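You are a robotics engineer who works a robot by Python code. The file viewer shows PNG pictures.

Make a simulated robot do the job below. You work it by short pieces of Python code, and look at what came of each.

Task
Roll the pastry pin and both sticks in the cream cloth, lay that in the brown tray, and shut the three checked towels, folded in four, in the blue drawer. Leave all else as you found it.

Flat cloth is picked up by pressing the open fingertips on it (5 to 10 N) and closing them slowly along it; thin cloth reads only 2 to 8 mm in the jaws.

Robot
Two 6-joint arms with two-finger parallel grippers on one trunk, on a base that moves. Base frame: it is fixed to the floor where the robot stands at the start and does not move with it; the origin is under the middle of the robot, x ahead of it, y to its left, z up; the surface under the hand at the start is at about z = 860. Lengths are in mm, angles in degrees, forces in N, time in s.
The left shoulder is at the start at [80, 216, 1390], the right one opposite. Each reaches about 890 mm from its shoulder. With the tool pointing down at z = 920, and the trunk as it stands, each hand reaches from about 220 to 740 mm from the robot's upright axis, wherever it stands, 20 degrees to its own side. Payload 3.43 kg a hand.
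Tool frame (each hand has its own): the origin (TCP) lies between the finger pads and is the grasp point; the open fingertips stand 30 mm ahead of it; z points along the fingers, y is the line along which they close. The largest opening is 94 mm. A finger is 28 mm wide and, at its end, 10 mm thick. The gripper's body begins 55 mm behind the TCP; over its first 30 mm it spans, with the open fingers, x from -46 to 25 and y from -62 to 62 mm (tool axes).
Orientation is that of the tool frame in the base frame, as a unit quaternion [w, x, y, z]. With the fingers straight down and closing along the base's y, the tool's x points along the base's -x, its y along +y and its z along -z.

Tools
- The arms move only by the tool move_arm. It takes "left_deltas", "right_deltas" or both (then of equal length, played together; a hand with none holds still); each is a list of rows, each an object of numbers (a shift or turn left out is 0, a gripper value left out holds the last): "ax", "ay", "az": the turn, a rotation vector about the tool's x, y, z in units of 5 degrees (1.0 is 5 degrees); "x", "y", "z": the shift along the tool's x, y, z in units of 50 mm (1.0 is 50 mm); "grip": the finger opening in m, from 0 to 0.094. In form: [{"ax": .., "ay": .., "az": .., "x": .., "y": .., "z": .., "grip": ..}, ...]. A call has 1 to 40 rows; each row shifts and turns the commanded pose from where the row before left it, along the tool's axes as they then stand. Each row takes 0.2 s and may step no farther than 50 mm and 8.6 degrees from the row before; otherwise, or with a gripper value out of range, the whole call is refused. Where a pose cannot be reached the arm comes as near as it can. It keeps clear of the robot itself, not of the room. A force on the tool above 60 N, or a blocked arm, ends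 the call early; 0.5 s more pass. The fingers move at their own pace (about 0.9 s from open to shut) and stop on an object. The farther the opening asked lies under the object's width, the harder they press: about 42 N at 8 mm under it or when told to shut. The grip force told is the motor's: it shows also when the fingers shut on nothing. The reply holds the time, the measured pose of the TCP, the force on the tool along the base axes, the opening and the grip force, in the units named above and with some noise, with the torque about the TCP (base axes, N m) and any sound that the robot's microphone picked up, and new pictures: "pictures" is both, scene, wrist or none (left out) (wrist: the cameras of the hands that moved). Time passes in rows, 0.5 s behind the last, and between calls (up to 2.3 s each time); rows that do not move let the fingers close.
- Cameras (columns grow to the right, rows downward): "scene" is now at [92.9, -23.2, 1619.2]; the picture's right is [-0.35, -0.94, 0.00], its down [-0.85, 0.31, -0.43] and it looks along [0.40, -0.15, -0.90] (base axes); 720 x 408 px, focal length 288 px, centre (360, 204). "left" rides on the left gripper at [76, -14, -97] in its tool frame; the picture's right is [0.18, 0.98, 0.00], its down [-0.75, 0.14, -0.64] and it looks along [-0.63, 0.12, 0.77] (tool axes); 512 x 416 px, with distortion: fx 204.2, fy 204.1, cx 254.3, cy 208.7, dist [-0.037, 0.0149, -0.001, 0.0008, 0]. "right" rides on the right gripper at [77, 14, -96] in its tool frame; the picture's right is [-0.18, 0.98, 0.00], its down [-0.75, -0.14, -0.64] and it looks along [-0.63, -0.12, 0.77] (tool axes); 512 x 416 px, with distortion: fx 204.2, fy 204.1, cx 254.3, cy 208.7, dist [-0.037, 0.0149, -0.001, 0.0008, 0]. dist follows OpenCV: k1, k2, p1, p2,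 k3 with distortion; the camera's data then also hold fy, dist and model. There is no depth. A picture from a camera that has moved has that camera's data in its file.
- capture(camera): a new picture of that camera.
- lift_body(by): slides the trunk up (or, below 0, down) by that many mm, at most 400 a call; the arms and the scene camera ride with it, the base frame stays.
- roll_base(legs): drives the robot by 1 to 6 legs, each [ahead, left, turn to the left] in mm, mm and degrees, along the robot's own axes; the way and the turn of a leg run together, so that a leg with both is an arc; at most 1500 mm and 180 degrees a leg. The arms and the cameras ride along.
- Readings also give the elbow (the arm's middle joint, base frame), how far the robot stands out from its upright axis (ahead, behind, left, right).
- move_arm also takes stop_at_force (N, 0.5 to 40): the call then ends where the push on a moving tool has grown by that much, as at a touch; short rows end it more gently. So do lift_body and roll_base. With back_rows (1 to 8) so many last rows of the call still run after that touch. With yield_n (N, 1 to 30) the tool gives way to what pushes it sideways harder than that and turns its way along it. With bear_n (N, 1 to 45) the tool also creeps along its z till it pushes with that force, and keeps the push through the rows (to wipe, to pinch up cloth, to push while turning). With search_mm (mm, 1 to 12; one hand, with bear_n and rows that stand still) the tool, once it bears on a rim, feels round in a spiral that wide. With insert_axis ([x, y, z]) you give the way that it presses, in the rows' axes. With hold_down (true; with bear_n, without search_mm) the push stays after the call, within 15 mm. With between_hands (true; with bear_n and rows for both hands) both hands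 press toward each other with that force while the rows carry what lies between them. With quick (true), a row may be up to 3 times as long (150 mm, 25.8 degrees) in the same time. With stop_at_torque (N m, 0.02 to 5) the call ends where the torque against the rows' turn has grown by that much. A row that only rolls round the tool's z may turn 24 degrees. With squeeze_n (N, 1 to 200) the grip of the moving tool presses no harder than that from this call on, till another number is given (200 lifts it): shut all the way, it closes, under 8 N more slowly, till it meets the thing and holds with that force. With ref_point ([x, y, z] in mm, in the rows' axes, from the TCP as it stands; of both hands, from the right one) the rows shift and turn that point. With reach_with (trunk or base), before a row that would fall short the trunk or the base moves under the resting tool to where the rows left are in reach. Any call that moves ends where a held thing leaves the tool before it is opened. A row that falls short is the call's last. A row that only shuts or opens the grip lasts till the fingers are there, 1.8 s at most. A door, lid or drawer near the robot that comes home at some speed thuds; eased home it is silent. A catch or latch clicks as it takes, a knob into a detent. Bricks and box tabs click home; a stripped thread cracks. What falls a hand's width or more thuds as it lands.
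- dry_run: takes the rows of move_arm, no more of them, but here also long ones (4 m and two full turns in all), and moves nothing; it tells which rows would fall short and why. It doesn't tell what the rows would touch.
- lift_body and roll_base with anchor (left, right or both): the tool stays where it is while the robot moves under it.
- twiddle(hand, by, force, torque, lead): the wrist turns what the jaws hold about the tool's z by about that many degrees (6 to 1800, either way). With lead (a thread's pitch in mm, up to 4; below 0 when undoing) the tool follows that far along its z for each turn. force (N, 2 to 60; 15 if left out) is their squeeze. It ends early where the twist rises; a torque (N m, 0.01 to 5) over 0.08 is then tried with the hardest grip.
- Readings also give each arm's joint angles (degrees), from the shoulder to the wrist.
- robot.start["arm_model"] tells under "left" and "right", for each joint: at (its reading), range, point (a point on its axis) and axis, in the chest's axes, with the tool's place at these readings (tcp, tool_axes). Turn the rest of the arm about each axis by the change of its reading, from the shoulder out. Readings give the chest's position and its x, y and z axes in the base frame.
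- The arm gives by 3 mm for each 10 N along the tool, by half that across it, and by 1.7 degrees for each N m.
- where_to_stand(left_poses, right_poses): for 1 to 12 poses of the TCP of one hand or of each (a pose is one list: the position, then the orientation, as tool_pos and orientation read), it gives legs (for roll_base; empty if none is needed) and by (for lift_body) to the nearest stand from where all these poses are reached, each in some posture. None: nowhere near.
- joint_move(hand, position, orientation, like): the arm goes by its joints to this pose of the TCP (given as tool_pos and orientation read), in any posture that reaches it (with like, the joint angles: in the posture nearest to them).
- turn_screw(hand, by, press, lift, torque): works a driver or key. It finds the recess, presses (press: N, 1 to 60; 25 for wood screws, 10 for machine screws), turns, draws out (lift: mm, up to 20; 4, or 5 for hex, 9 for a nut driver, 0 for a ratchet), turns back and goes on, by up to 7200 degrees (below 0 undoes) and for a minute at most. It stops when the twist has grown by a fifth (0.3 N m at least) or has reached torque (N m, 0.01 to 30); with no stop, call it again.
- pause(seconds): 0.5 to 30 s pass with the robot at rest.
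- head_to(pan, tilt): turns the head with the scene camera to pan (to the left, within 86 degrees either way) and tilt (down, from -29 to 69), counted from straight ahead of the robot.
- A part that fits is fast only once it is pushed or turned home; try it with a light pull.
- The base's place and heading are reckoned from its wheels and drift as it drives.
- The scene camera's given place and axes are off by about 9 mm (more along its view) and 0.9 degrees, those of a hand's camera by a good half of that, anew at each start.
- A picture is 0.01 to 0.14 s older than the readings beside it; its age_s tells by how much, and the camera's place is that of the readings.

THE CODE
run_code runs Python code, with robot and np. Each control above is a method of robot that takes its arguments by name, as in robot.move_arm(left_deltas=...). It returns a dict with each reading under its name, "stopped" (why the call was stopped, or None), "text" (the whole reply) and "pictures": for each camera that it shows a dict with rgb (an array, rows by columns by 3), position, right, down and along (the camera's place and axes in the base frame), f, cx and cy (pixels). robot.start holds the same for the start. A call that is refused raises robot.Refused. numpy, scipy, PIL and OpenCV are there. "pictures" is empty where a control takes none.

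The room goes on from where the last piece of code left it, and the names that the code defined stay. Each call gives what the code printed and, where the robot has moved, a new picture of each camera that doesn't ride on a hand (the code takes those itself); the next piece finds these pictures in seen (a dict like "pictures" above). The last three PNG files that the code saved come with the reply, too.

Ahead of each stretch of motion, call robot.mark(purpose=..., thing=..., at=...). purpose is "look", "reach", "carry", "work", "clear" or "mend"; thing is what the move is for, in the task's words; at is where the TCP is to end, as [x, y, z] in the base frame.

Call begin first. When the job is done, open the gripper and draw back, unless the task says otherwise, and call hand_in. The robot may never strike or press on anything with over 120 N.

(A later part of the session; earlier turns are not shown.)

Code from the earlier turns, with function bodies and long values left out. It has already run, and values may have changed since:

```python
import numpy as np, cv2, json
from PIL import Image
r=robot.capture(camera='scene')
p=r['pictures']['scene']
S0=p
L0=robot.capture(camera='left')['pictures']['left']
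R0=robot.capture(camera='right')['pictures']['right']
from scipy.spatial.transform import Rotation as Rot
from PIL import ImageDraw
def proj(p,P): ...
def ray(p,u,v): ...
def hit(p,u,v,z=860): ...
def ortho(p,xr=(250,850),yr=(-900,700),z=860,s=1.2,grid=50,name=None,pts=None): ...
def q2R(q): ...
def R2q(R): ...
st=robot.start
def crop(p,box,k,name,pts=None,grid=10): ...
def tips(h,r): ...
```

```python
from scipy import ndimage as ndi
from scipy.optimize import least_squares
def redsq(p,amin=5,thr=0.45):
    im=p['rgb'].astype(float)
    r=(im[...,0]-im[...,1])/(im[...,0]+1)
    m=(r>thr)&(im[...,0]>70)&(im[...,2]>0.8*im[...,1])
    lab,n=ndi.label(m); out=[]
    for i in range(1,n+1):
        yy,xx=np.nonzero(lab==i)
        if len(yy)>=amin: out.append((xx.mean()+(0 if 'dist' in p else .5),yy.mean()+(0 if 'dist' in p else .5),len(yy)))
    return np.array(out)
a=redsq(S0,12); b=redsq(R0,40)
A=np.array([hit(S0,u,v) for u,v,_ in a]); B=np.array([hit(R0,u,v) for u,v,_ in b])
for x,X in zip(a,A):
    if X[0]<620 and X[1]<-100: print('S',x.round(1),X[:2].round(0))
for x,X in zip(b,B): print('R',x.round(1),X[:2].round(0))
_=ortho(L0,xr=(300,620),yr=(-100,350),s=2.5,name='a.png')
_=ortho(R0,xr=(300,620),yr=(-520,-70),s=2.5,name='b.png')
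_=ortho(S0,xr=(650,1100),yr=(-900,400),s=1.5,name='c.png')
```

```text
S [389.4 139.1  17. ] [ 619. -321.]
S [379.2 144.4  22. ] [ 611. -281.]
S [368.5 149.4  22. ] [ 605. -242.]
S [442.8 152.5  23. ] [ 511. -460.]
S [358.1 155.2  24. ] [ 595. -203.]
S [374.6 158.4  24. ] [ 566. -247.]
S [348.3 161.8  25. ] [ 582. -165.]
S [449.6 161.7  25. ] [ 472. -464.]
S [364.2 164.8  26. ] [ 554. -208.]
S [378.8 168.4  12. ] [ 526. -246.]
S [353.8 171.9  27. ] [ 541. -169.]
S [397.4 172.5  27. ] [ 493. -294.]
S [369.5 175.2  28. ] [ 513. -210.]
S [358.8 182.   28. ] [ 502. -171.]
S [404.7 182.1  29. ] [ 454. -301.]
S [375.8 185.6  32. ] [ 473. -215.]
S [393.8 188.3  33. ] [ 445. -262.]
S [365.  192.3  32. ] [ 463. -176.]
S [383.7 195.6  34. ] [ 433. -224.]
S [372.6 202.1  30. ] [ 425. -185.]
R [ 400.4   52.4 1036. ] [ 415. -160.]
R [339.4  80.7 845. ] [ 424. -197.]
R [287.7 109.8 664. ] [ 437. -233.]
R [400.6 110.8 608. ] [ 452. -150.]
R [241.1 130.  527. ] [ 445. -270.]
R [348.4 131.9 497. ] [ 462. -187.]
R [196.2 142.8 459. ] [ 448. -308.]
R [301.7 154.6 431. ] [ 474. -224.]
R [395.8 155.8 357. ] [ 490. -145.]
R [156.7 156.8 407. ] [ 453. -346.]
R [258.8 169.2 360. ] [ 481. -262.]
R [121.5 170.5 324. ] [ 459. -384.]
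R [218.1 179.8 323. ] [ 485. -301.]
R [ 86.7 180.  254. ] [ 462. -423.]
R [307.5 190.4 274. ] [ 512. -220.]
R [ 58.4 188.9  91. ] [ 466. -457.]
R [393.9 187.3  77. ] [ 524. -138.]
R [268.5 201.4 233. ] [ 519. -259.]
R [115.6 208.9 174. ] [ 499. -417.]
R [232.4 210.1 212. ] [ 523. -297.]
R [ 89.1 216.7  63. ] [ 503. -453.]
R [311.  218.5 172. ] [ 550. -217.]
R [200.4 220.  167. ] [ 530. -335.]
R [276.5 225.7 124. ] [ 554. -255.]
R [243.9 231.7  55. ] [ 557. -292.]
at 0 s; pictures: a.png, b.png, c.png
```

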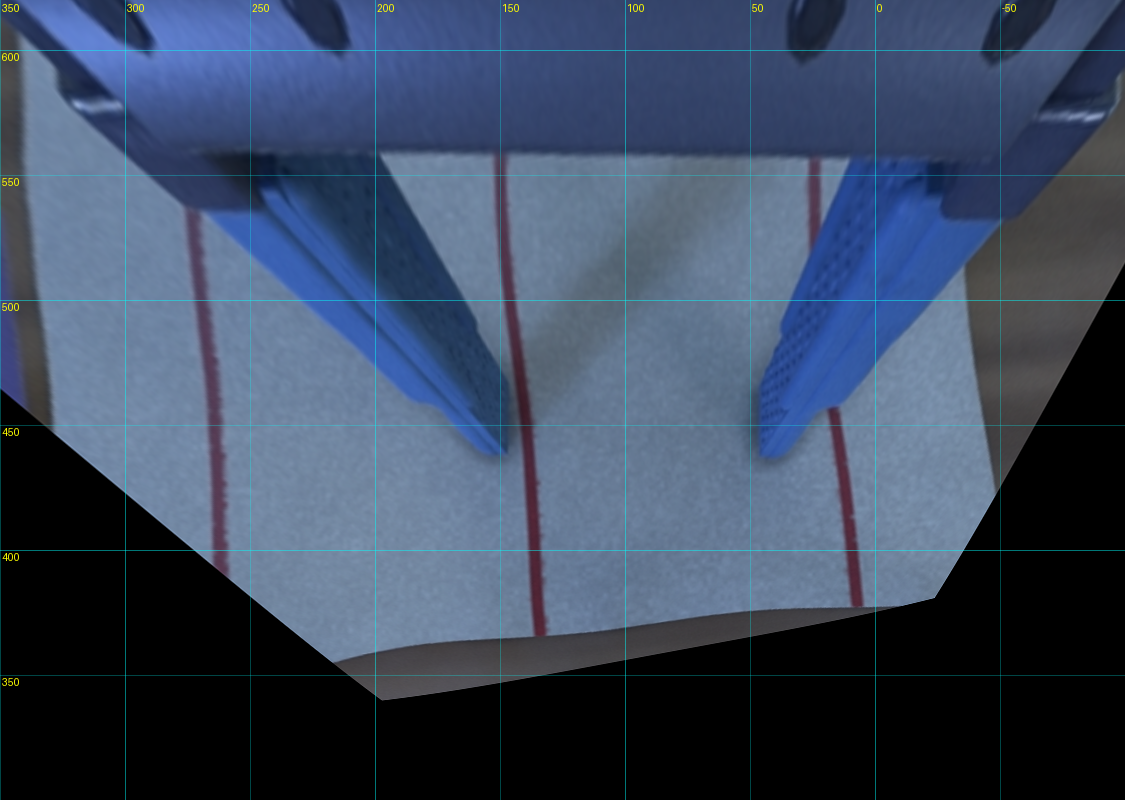

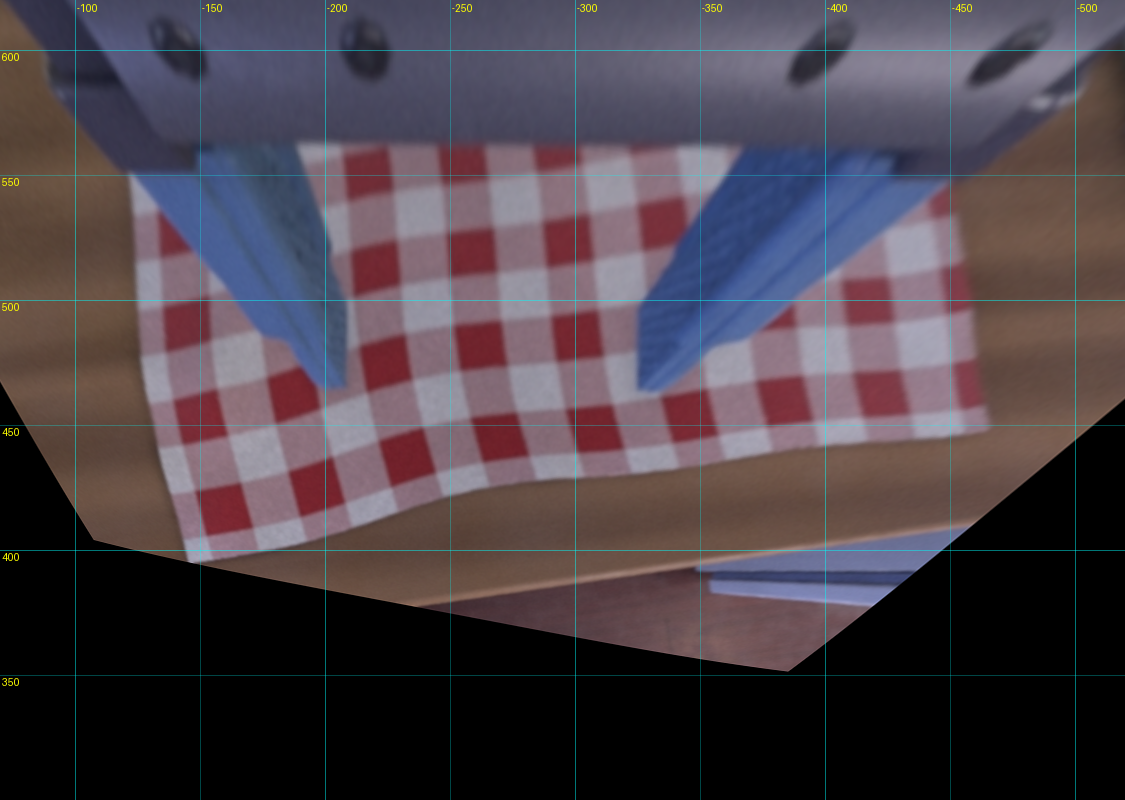

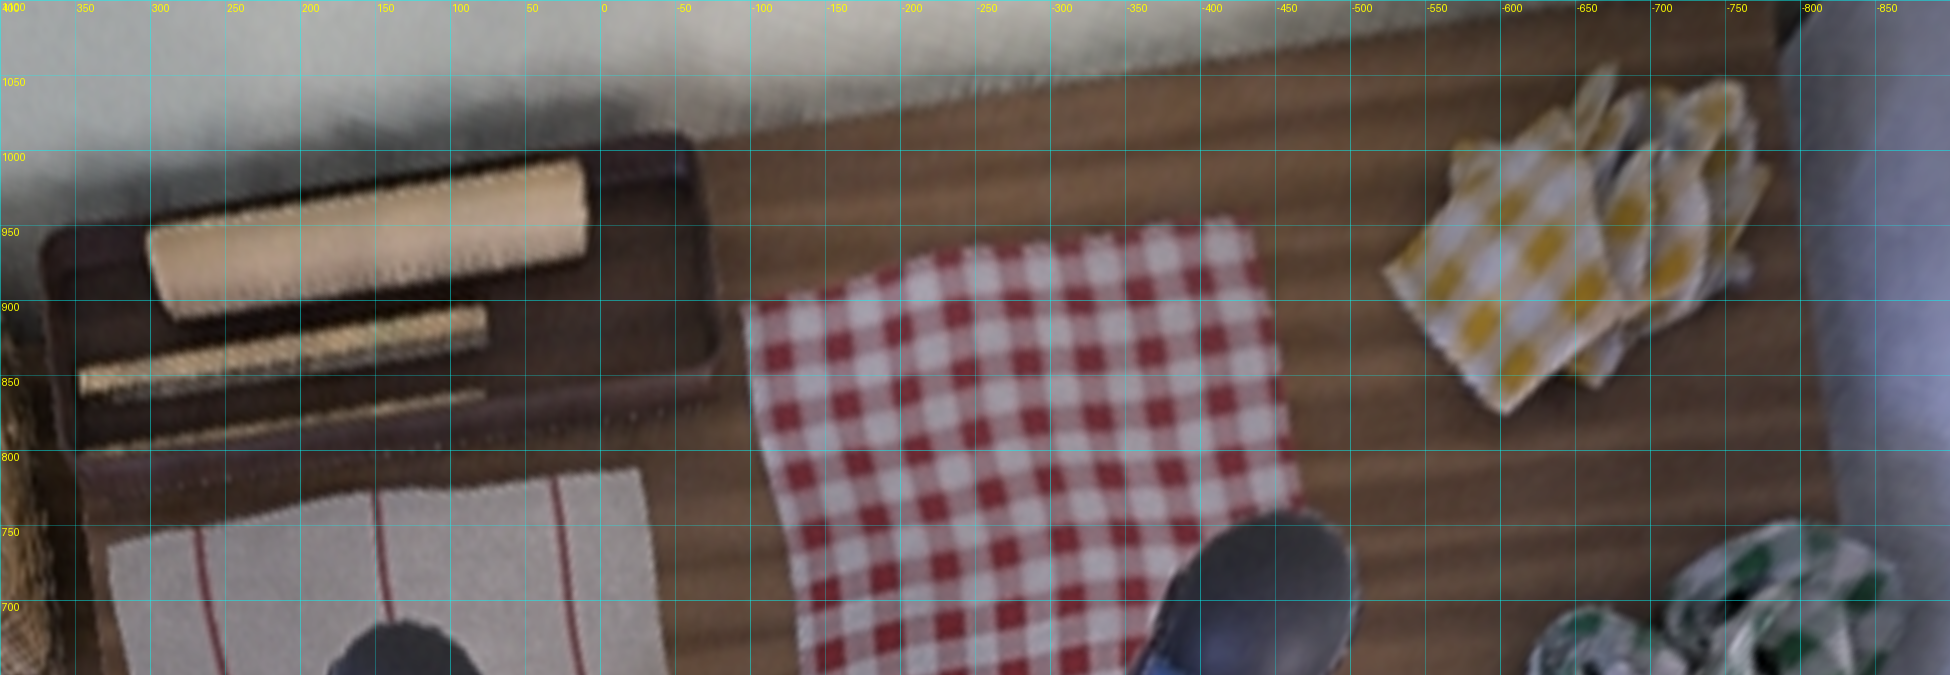

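```python
CAL={'scene':np.zeros(6),'left':np.zeros(6),'right':np.zeros(6)}
def corr(p,e):
    Rc=np.stack([p['right'],p['down'],p['along']],1)
    U,_,Vt=np.linalg.svd(Rc);Rc=U@Vt
    R2=Rc@Rot.from_rotvec(np.radians(e[3:])).as_matrix()
    q=dict(p);q['position']=p['position']+Rc@e[:3];q['right'],q['down'],q['along']=R2.T
    return q
def tp(h,r,v): return np.array(r[h+'_tool_pos'])+q2R(r[h+'_orientation'])@np.array(v,float)
SR=[((372.6,202.1),(400.4,52.4)),((383.7,195.6),(339.4,80.7)),((393.8,188.3),(287.7,109.8)),((404.7,182.1),(241.1,130.0)),((365,192.3),(400.6,110.8)),((397.4,172.5),(258.8,169.2)),((358.8,182),(395.8,155.8)),((449.6,161.7),(86.7,180)),((442.8,152.5),(115.6,208.9))]
SL=[((319.8,234.2),(77.5,11.2)),((277.6,252.0),(346,44.8))]
tipL=[(173.5,150),(175.5,184),(317,175),(303.5,205)]
tipR=[(184.5,164),(197,193.5),(321,141),(320,175)]
scrL=[(92,276.3),(164.5,284.3),(321.8,299.8),(378,304.5)]
scrR=[(123.3,267.8),(173.3,262.6),(312,247.3),(375.2,240)]
def res0(x,show=False):
    s=corr(S0,x[:6]);l=corr(L0,x[6:12]);r=corr(R0,x[12:18]);zt=x[18];hw=x[19];sx,sz,y1,y2=x[20:24]
    out=[]
    for a,b in SR: out+=list((proj(s,hit(r,*b,zt))-a)/0.4)
    for a,b in SL: out+=list((proj(s,hit(l,*b,zt))-a)/0.6)
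    for h,c,T,Sx in(('left',l,tipL,scrL),('right',r,tipR,scrR)):
        for v,o in zip([(hw,-47,30),(-hw,-47,30),(hw,47,30),(-hw,47,30)],T): out+=list((proj(c,tp(h,st,v))-o)/1.5)
        for v,o in zip([(sx,-y2,sz),(sx,-y1,sz),(sx,y1,sz),(sx,y2,sz)],Sx): out+=list((proj(c,tp(h,st,v))-o)/0.7)
    out+=list((proj(s,tp('left',st,(hw,-51,30)))-(302,219.5))/0.8)
    out+=list((proj(s,tp('right',st,(hw,51,30)))-(385.8,181.3))/0.8)
    if show: print(np.round(out,1))
    out+=list(x[:6]/[7,7,10,.7,.7,.7])+list(x[6:12]/[4,4,5,.4,.4,.4])+list(x[12:18]/[4,4,5,.4,.4,.4])+[(zt-860)/3]
    return np.array(out)
x0=np.r_[np.zeros(18),860,13,25,-60,25,42]
sol=least_squares(res0,x0);print(sol.x.round(2),sol.cost);_=res0(sol.x,True)
CAL={'scene':sol.x[:6],'left':sol.x[6:12],'right':sol.x[12:18]}
Sc=corr(S0,CAL['scene'])
_=ortho(Sc,xr=(250,1100),yr=(-900,650),s=1.25,name='o.png')
```

```text
[-5.8700e+00  2.6600e+00 -1.8400e+00 -6.3000e-01 -1.3800e+00 -5.9000e-01
  6.4600e+00 -1.5500e+00  6.9100e+00 -6.0000e-02  1.8000e-01 -2.5000e-01
  9.6000e-01  7.4000e+00 -1.1000e-01 -1.4000e-01  1.0000e-01 -2.8000e-01
  8.5825e+02  1.3000e+01  2.2650e+01 -6.2440e+01  2.1520e+01  3.9220e+01] 11.60991908930753
[-0.1  0.4 -0.1 -0.1  0.2 -0.4 -0.1 -0.4 -0.1  0.  -0.1  0.   0.   0.2
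  0.3  0.2 -0.6  0.2 -0.5 -0.2  0.2  0.3  0.3  0.2  0.4  0.6  0.1  0.1
  0.4 -0.2 -0.1  0.1 -0.  -0.   0.1 -0.2 -0.1 -0.1  0.6 -0.   0.8 -0.1
  0.  -0.2  0.1 -0.2  0.2  0.1 -0.2  0.2 -0.3  0.1  0.1 -0.2 -0.1  0.4
  1.4 -1. ]
at 0 s; pictures: o.png
```

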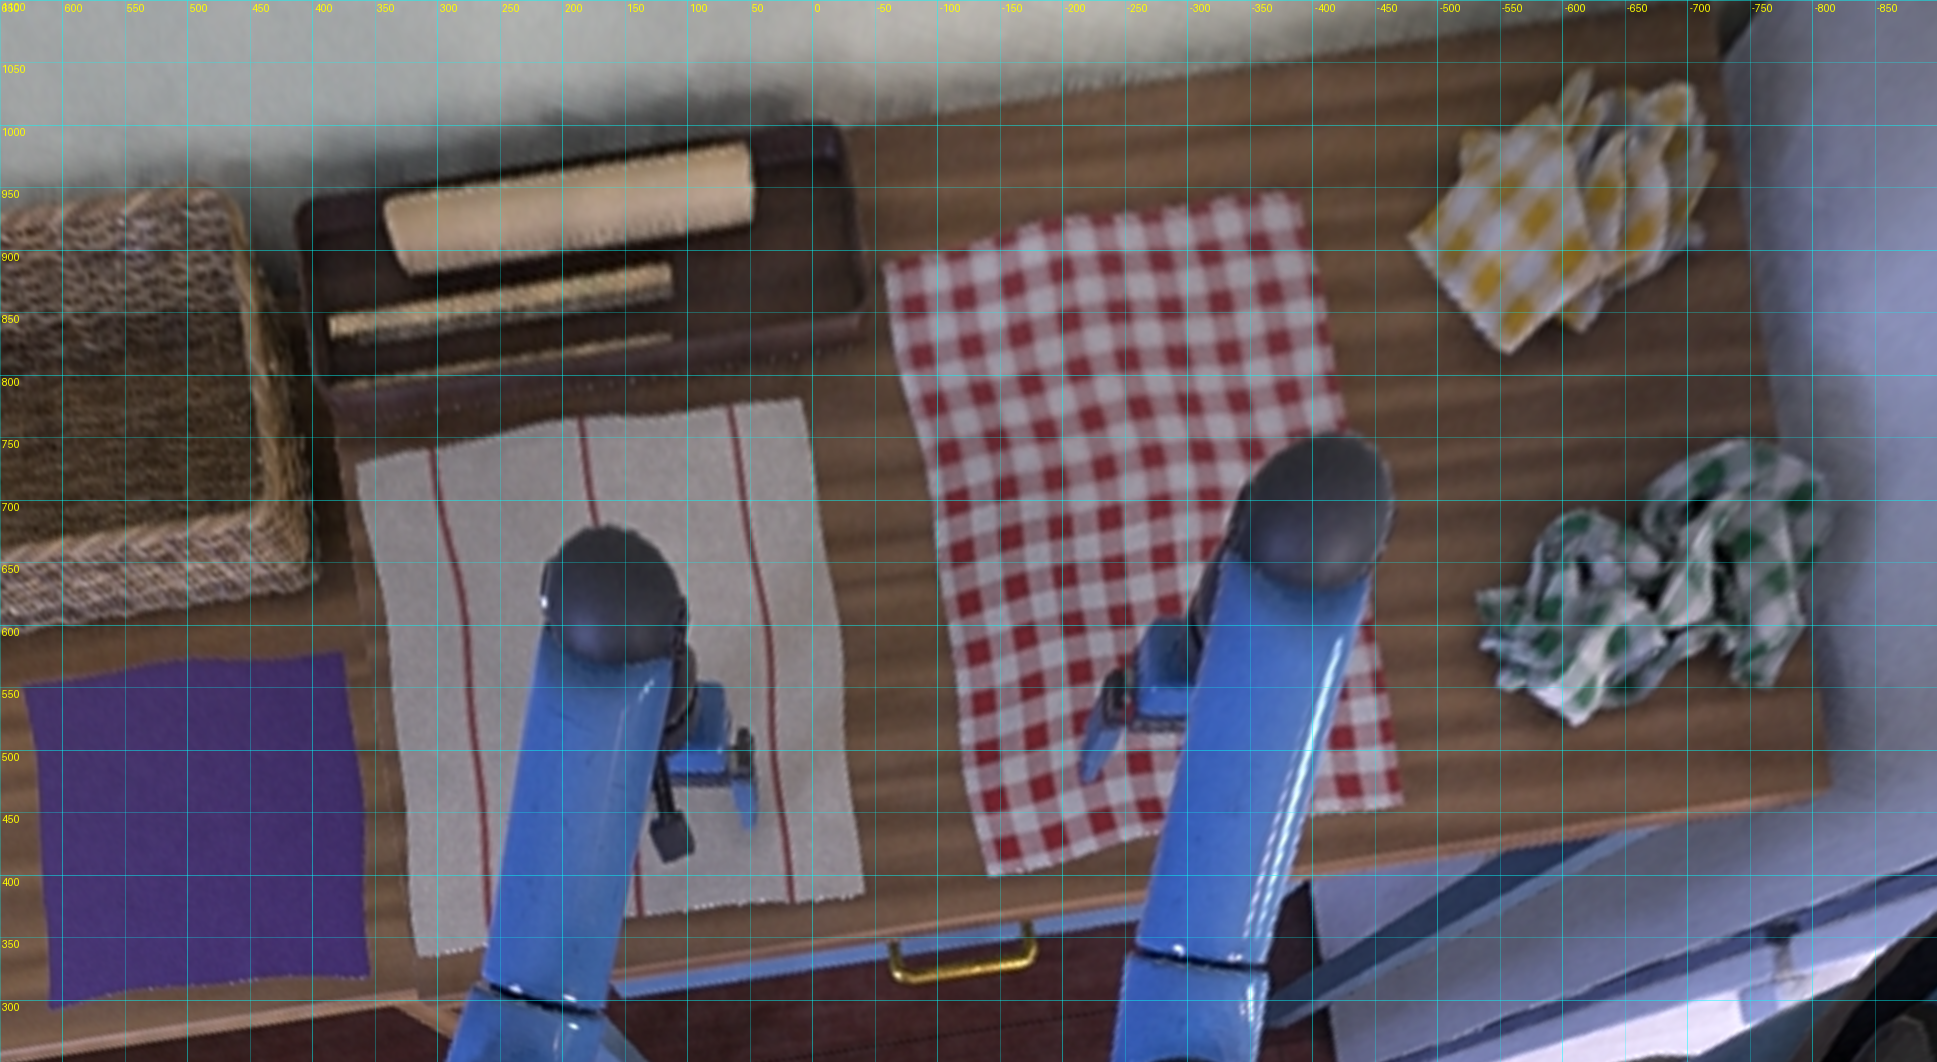

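```python
import time; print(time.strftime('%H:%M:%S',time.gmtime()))
for nm,(u,v),z in [('rleg foot',(461,219),0),('fridge foot a',(450,187),0),('fridge foot b',(492,232),0)]:
    print(nm,hit(Sc,u,v,z).round(0))
robot.mark(purpose='look',thing='table legs and the room beside the table')
r=robot.head_to(pan=-60,tilt=50); S1=r['pictures']['scene']; st1=r
Image.fromarray(S1['rgb']).resize((1800,1020),Image.LANCZOS).save('a.png')
r=robot.head_to(pan=20,tilt=55); S2=r['pictures']['scene']; st2=r
Image.fromarray(S2['rgb']).resize((1800,1020),Image.LANCZOS).save('b.png')
print(r['text']); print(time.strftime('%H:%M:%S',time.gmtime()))
```

```text
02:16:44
rleg foot [ 511. -777.    0.]
fridge foot a [ 729. -813.    0.]
fridge foot b [ 376. -909.    0.]
clock: 3.4
left_tool_pos: [449.1, 103.4, 892.1]
left_orientation: [0.0, 0.0, 1.0, 0.001]
left_ft_force: [0.0, 0.1, 0.0]
left_moment: [-0.01, -0.01, 0.0]
left_width: 94.1
left_gripper_force: 0.0
left_joint angles: [-16.9, 5.7, 0.0, 102.5, -0.1, -108.3, 16.9]
left_elbow: [149.0, 194.0, 1033.0]
right_tool_pos: [470.0, -263.2, 925.5]
right_orientation: [0.0, 0.0, 1.0, 0.0]
right_ft_force: [0.1, -0.1, 0.0]
right_moment: [0.0, 0.0, 0.03]
right_width: 94.1
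right_gripper_force: 0.1
right_joint angles: [6.9, 8.0, 0.0, 105.8, 0.0, -113.8, -6.9]
right_elbow: [167.0, -226.0, 1037.0]
trunk travel left (down, up): [-722.0, 118.0]
robot x, y, heading: [-3.0, 1.0, 0.1]
stands out: [520.0, 330.0, 300.0, 320.0]
chest position: [0.3, -0.0, 1390.1]
chest axes: [[1.0, 0.0, -0.0002], [0.0, 1.0, 0.0], [0.0002, 0.0, 1.0]]
head pan, tilt: [20.1, 55.1]
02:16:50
at 3 s; pictures: scene, a.png, b.png
```

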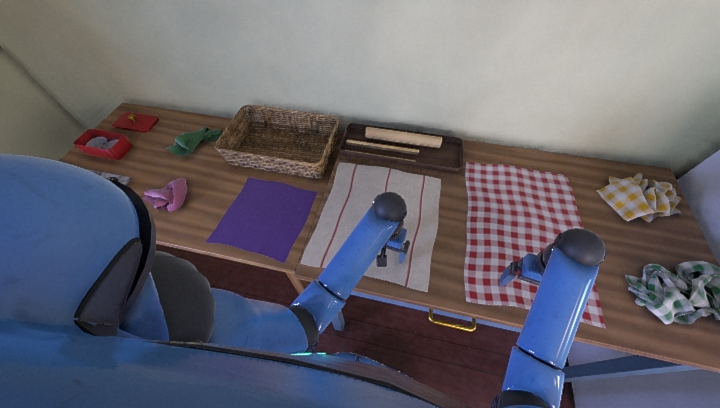

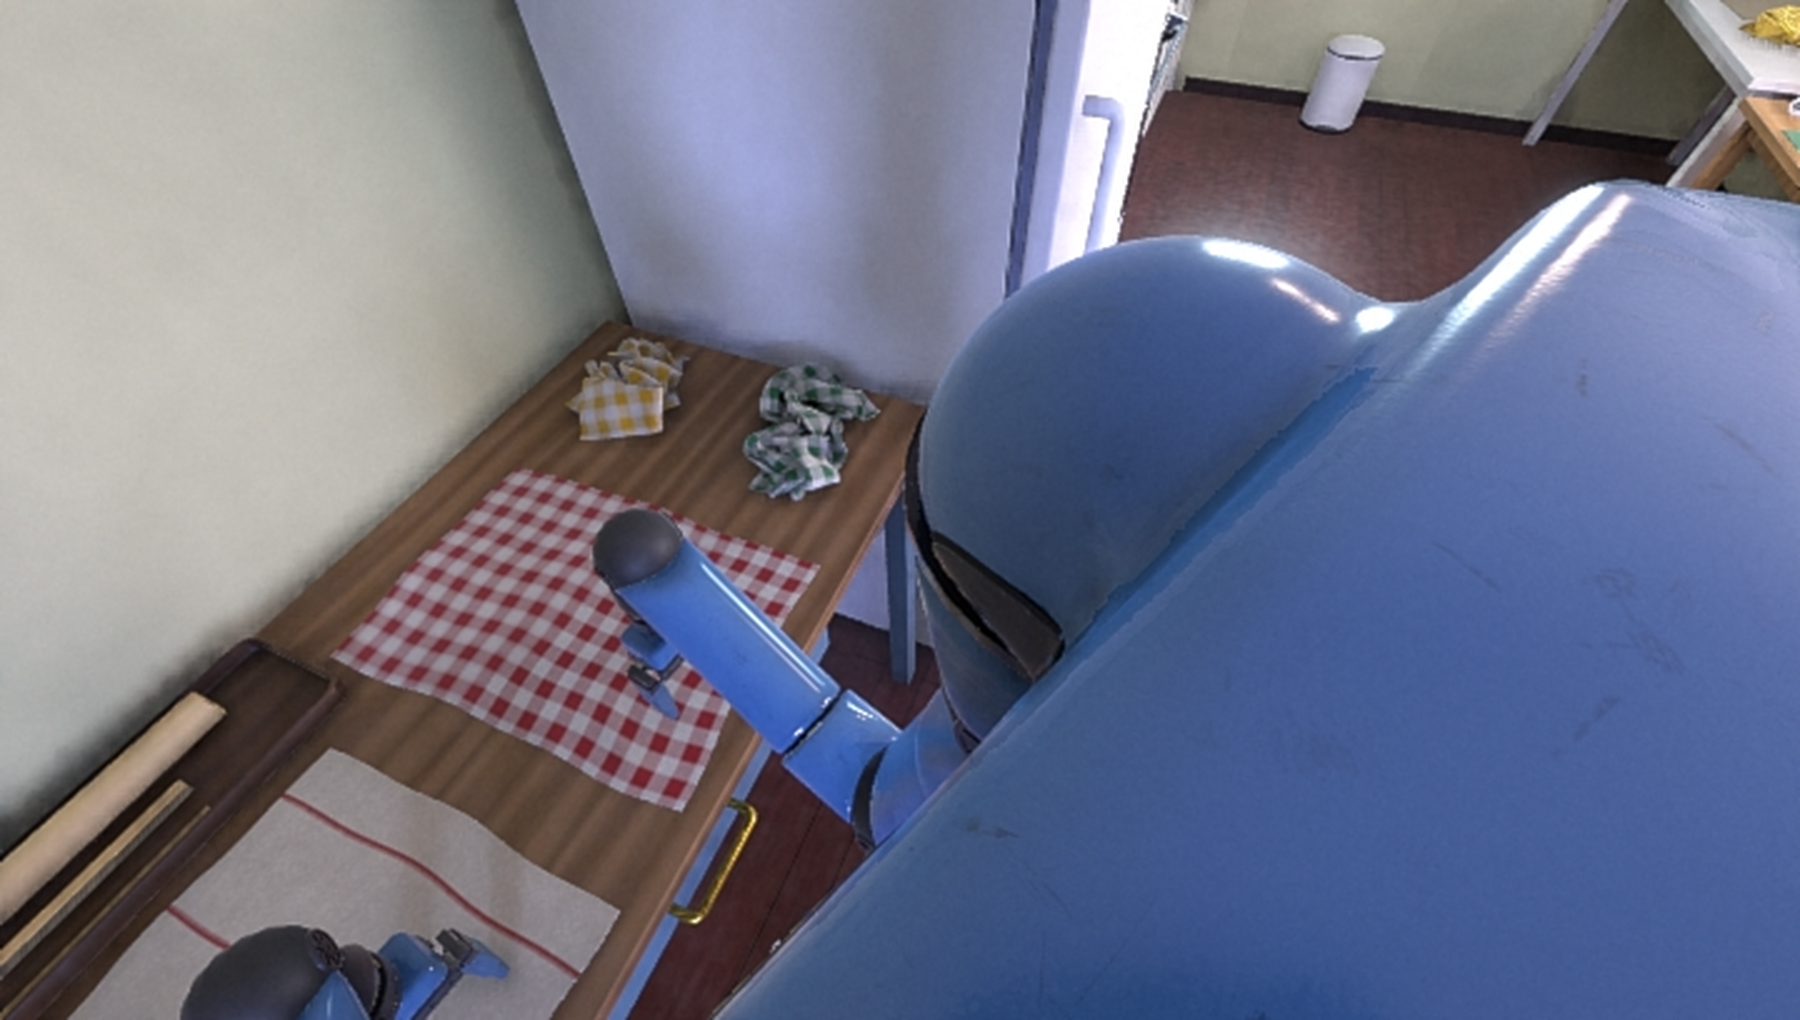

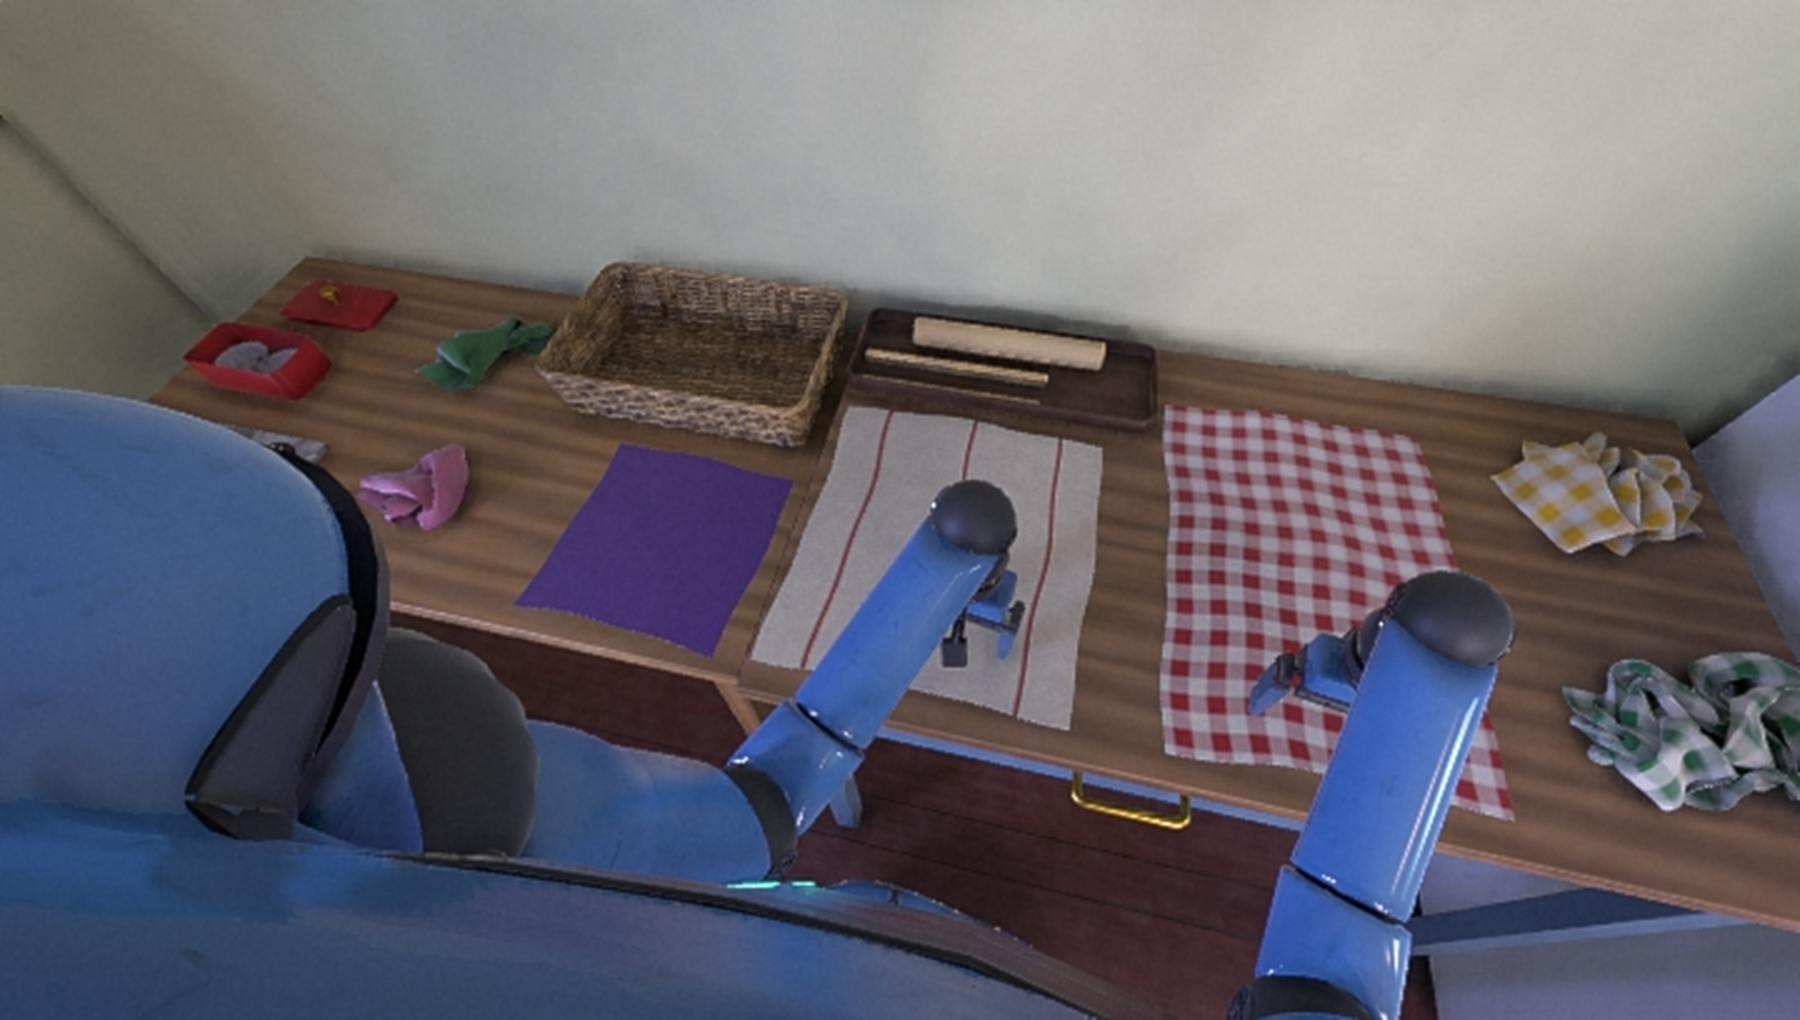

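```python
S1c=corr(S1,CAL['scene']);S2c=corr(S2,CAL['scene'])
print(S1['position'],S2['position'])
crop(S2,(290,290,470,408),8,'a.png')
for z in (0,150,300,450,900,1100): print(z,hit(S2c,358,353,z).round(0),hit(S2c,396,370,z).round(0))
print('lleg',hit(S2c,340,330,0).round(0),hit(S2c,333,327,0).round(0))
# table edge points
E=[hit(Sc,*q,858.3)[:2] for q in [(370,224.5),(345,235.6),(556,128.5),(500,156)]]
print(np.round(E))
crop(S2,(325,110,480,185),10,'b.png')
_=ortho(S2c,xr=(250,1100),yr=(-900,650),s=1.25,z=858.3,name='o.png')
```

```text
[  72.9  -73.9 1638.6] [ 104.8   27.2 1631.3]
0 [272. 134.   0.] [270. -68.   0.]
150 [256. 125. 150.] [254. -59. 150.]
300 [240. 115. 300.] [238. -49. 300.]
450 [224. 106. 450.] [223. -40. 450.]
900 [177.  78. 900.] [176. -13. 900.]
1100 [ 156.   65. 1100.] [ 1.55e+02 -1.00e+00  1.10e+03]
lleg [338. 263.   0.] [338. 304.   0.]
[[ 359. -125.]
 [ 352.  -49.]
 [ 471. -814.]
 [ 438. -587.]]
at 3 s; pictures: a.png, b.png, o.png
```

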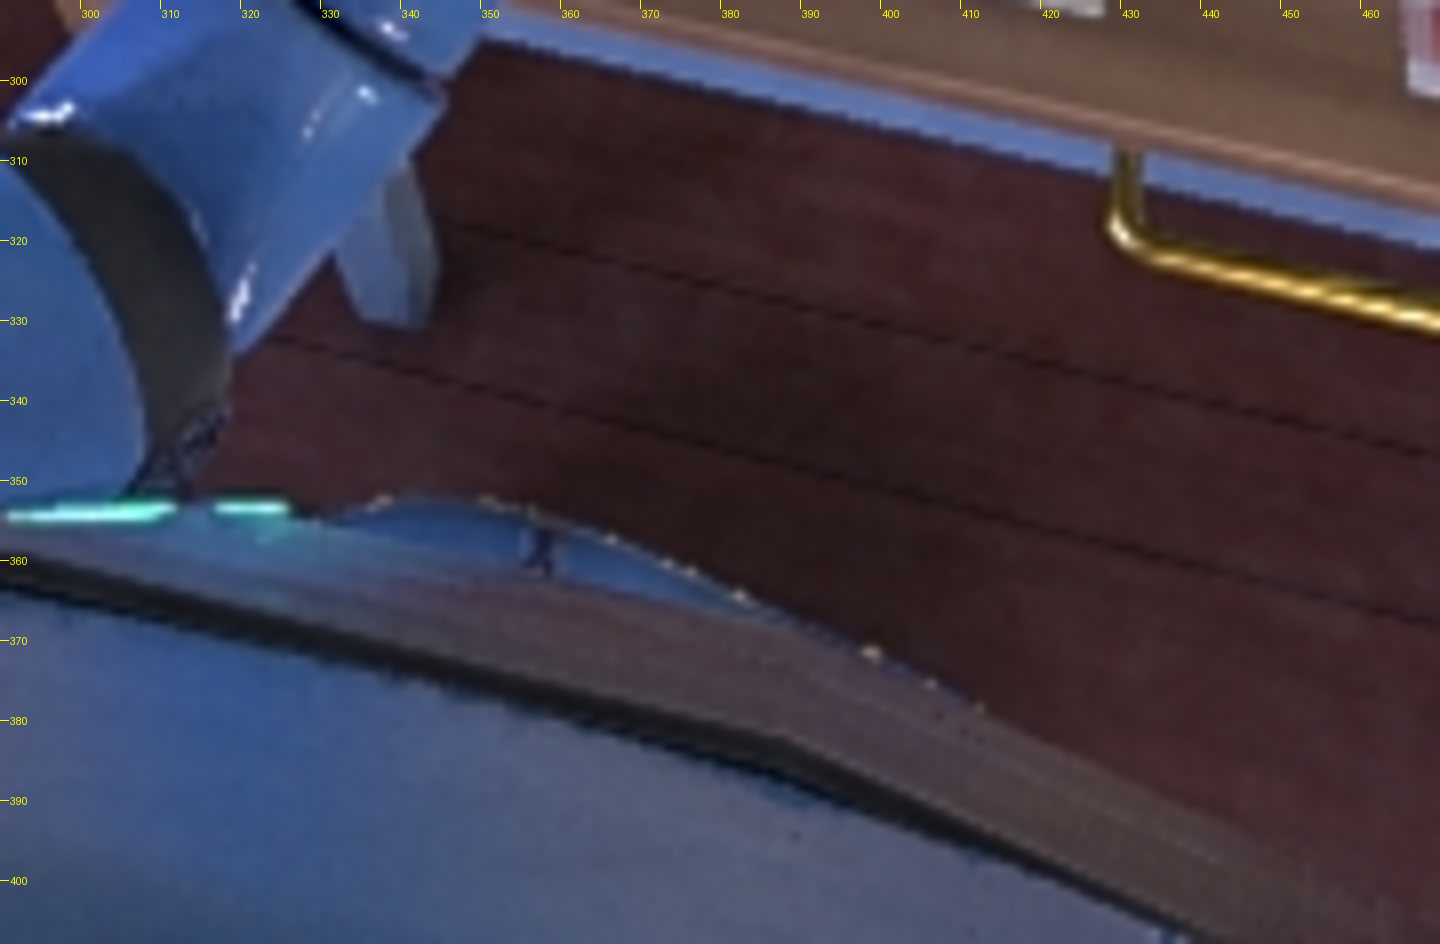

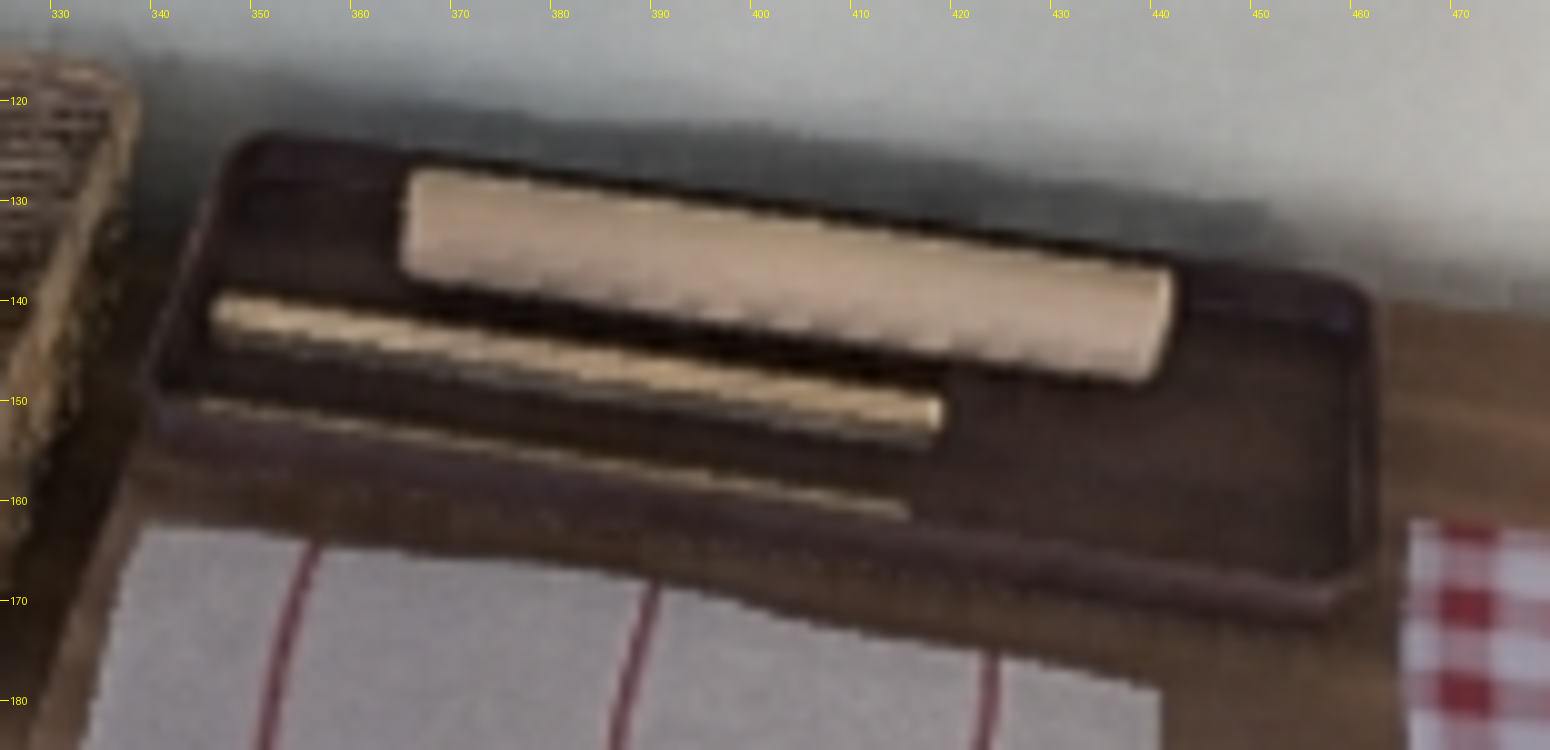

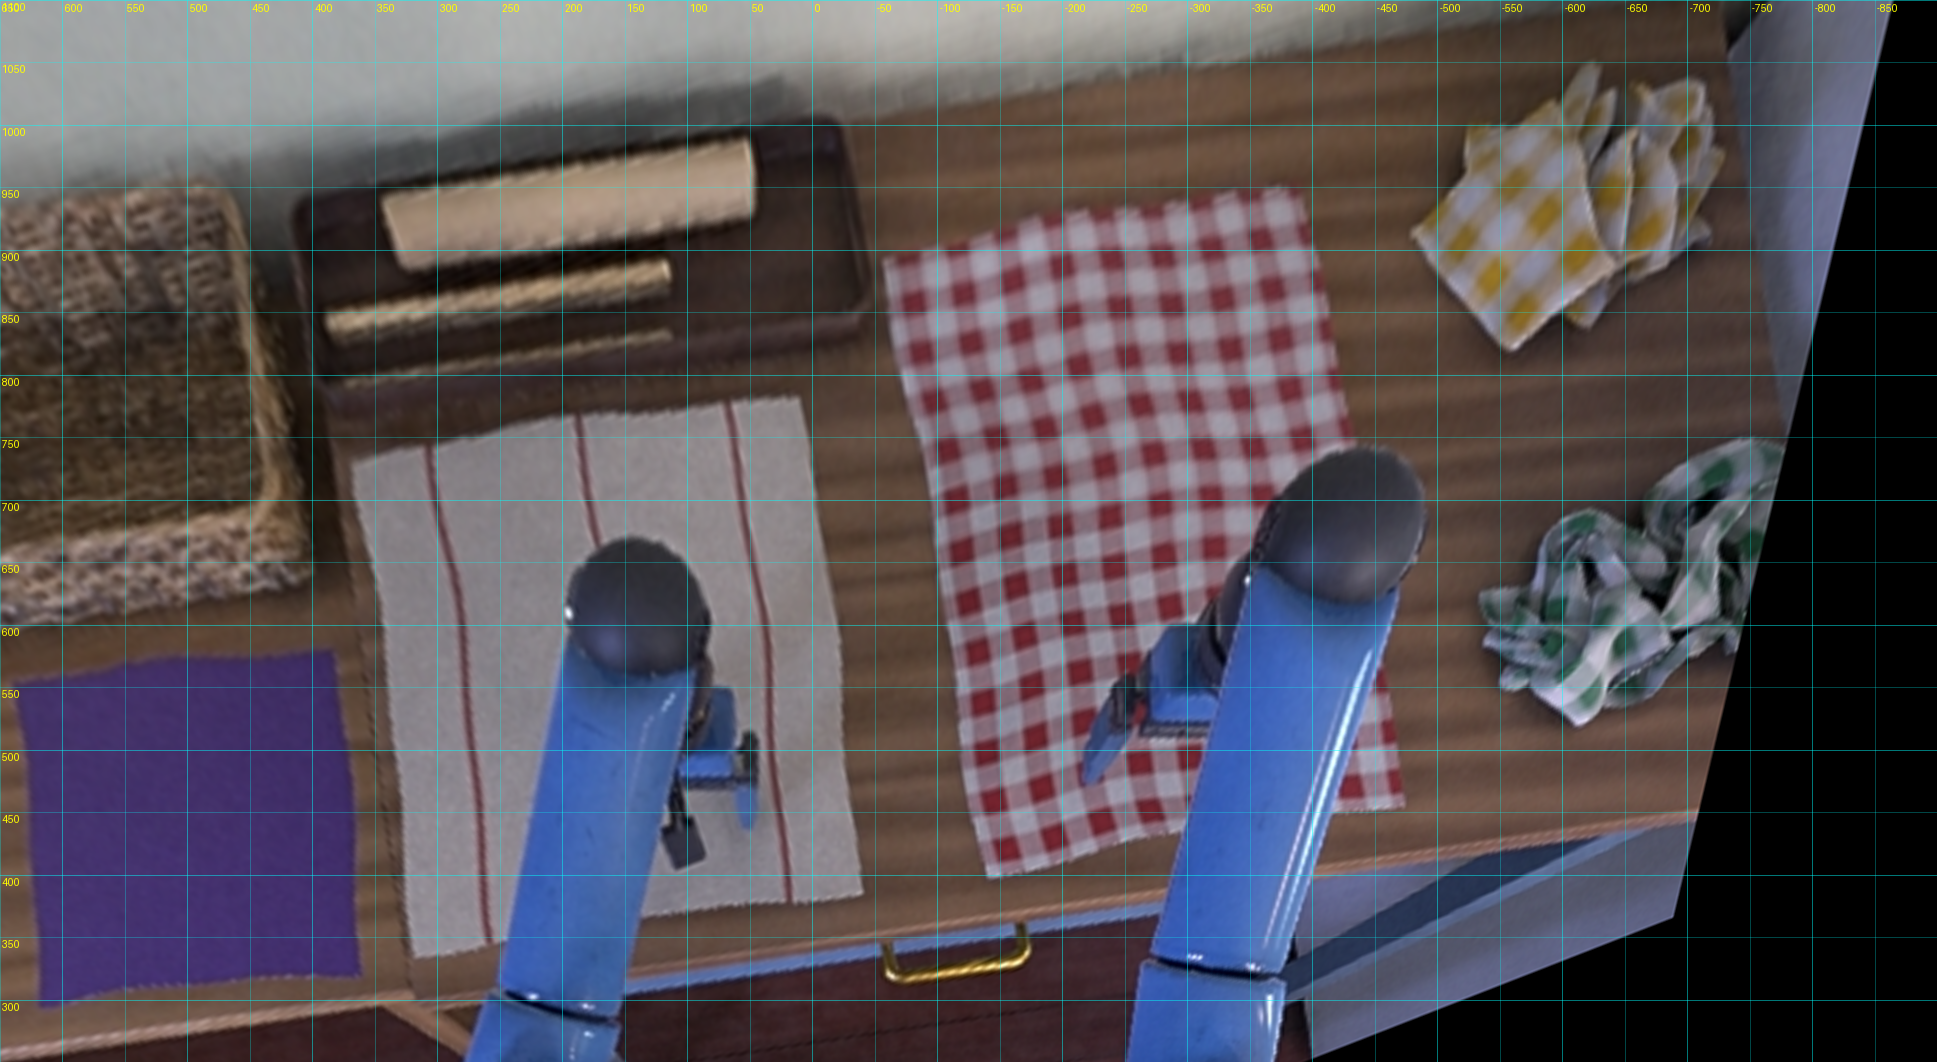

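```python
open('lib1.py','w').write('''
import numpy as np, cv2
from scipy.spatial.transform import Rotation as Rot, Slerp
from scipy.optimize import least_squares
def Rz(d): return Rot.from_euler('z',d,degrees=True).as_matrix()
def Rv(v): return Rot.from_rotvec(np.radians(np.asarray(v,float))).as_matrix()
def ang(Ra,Rb): return np.degrees(Rot.from_matrix(Ra.T@Rb).magnitude())
DOWN=np.array([[-1,0,0],[0,1,0],[0,0,-1.]])
def ori(yaw=0,fwd=0,left=0):
    """tool down, yawed about up; then leaned so that it points forward (+u) by fwd and to the left (+v) by left"""
    return Rv([left,0,0])@Rv([0,-fwd,0])@Rz(yaw)@DOWN
def rod(a,t):
    K=np.array([[0,-a[2],a[1]],[a[2],0,-a[0]],[-a[1],a[0],0]]); return np.eye(3)+np.sin(t)*K+(1-np.cos(t))*K@K
class Arm:
    def __init__(s,m):
        s.idx=[0,1,3,4,5,6]
        s.at=np.array(m['at'])[s.idx]; s.rng=np.array(m['range'])[s.idx]
        s.pt=np.array(m['point'])[s.idx]; ax=np.array(m['axis'])[s.idx]; s.ax=ax/np.linalg.norm(ax,axis=1)[:,None]
        s.tcp=np.array(m['tcp']); U,_,Vt=np.linalg.svd(np.array(m['tool_axes']).T); s.R0=U@Vt
    def fk(s,q,full=False):
        R=np.eye(3);t=np.zeros(3);P=[];A=[]
        for i in range(6):
            P.append(R@s.pt[i]+t);A.append(R@s.ax[i])
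            Ri=rod(s.ax[i],np.radians(q[i]-s.at[i])); t=t+R@(s.pt[i]-Ri@s.pt[i]); R=R@Ri
        if full: return R@s.tcp+t,R@s.R0,np.array(P),np.array(A)
        return R@s.tcp+t,R@s.R0
    def ik(s,p,R,q0,n=60):
        q=np.array(q0,float)
        for it in range(n):
            pp,RR,P,A=s.fk(q,True)
            e=np.r_[p-pp,200*Rot.from_matrix(R@RR.T).as_rotvec()]
            if np.linalg.norm(e)<0.2: break
            J=np.vstack([np.cross(A,pp-P).T,200*A.T])
            dq=np.degrees(np.linalg.solve(J.T@J+100*np.eye(6),J.T@e))
            m=np.abs(dq).max()
            if m>15: dq*=15/m
            q=np.clip(q+dq,s.rng[:,0],s.rng[:,1])
        pp,RR,P,A=s.fk(q,True)
        return q,np.linalg.norm(np.r_[p-pp,200*Rot.from_matrix(R@RR.T).as_rotvec()]),P
''')
exec(open('lib1.py').read())
ARM={h:Arm(robot.start['arm_model'][h]) for h in('left','right')}
TH=8.61; RT=Rz(TH); OT=np.zeros(3)      # table frame: base = RT@T+OT
def T2B(p): return RT@np.asarray(p,float)+OT
def B2T(p): return RT.T@(np.asarray(p,float)-OT)
def cam(p,name):
    q=corr(p,CAL[name]); q['position']=B2T(q['position'])
    for k in('right','down','along'): q[k]=RT.T@q[k]
    return q
def ikT(h,p,R,stand,q0=None):
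    u0,v0,hd,zc=stand; Rb=Rz(hd)
    pc=Rb.T@(np.asarray(p,float)-[u0,v0,zc]); q,e,P=ARM[h].ik(pc,Rb.T@R,ARM[h].at if q0 is None else q0)
    return q,e,(P@Rb.T)+[u0,v0,zc]
ZT=858.3
c2=cam(S2,'scene');c0=cam(S0,'scene')
def H(c,u,v,z): return hit(c,u,v,z).round(1)
print('pin ends top/bottom sil',H(c2,366,126.7,883),H(c2,365.5,137.3,883),H(c2,442,136.6,883),H(c2,440,148.3,883))
print('stick2 top',H(c2,346.5,139.3,876),H(c2,346,142.5,876),H(c2,419.3,149.7,876),H(c2,419,153,876),'bottom',H(c2,418,155.3,862))
print('stick1 far top edge',H(c2,345,149.7,876),H(c2,416,160.3,876))
print('tray near bottom',H(c2,342,156,ZT),H(c2,457,173,ZT),'far rim',H(c2,351,123.2,883),H(c2,459,137,883),'near rim',H(c2,345,151.2,883),H(c2,416,162,883))
_=ortho(c2,xr=(300,1020),yr=(-250,400),s=2,z=ZT,name='o.png')
```

```text
pin ends top/bottom sil [955.7 195.8 883. ] [897.8 185.4 883. ] [960.1 -93.  883. ] [897.2 -89.8 883. ]
stick2 top [880.  254.6 876. ] [863.1 252.2 876. ] [882. -18. 876.] [865.3 -18.8 876. ] bottom [867.1 -17.1 862. ]
stick1 far top edge [826.2 246.6 876. ] [827.6 -12.3 876. ]
tray near bottom [809.6 254.8 858.3] [ 814.4 -159.2  858.3] far rim [963.5 257.3 883. ] [ 970.8 -154.7  883. ] near rim [812.2 242.6 883. ] [812.9 -12.9 883. ]
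at 3 s; pictures: o.png
```

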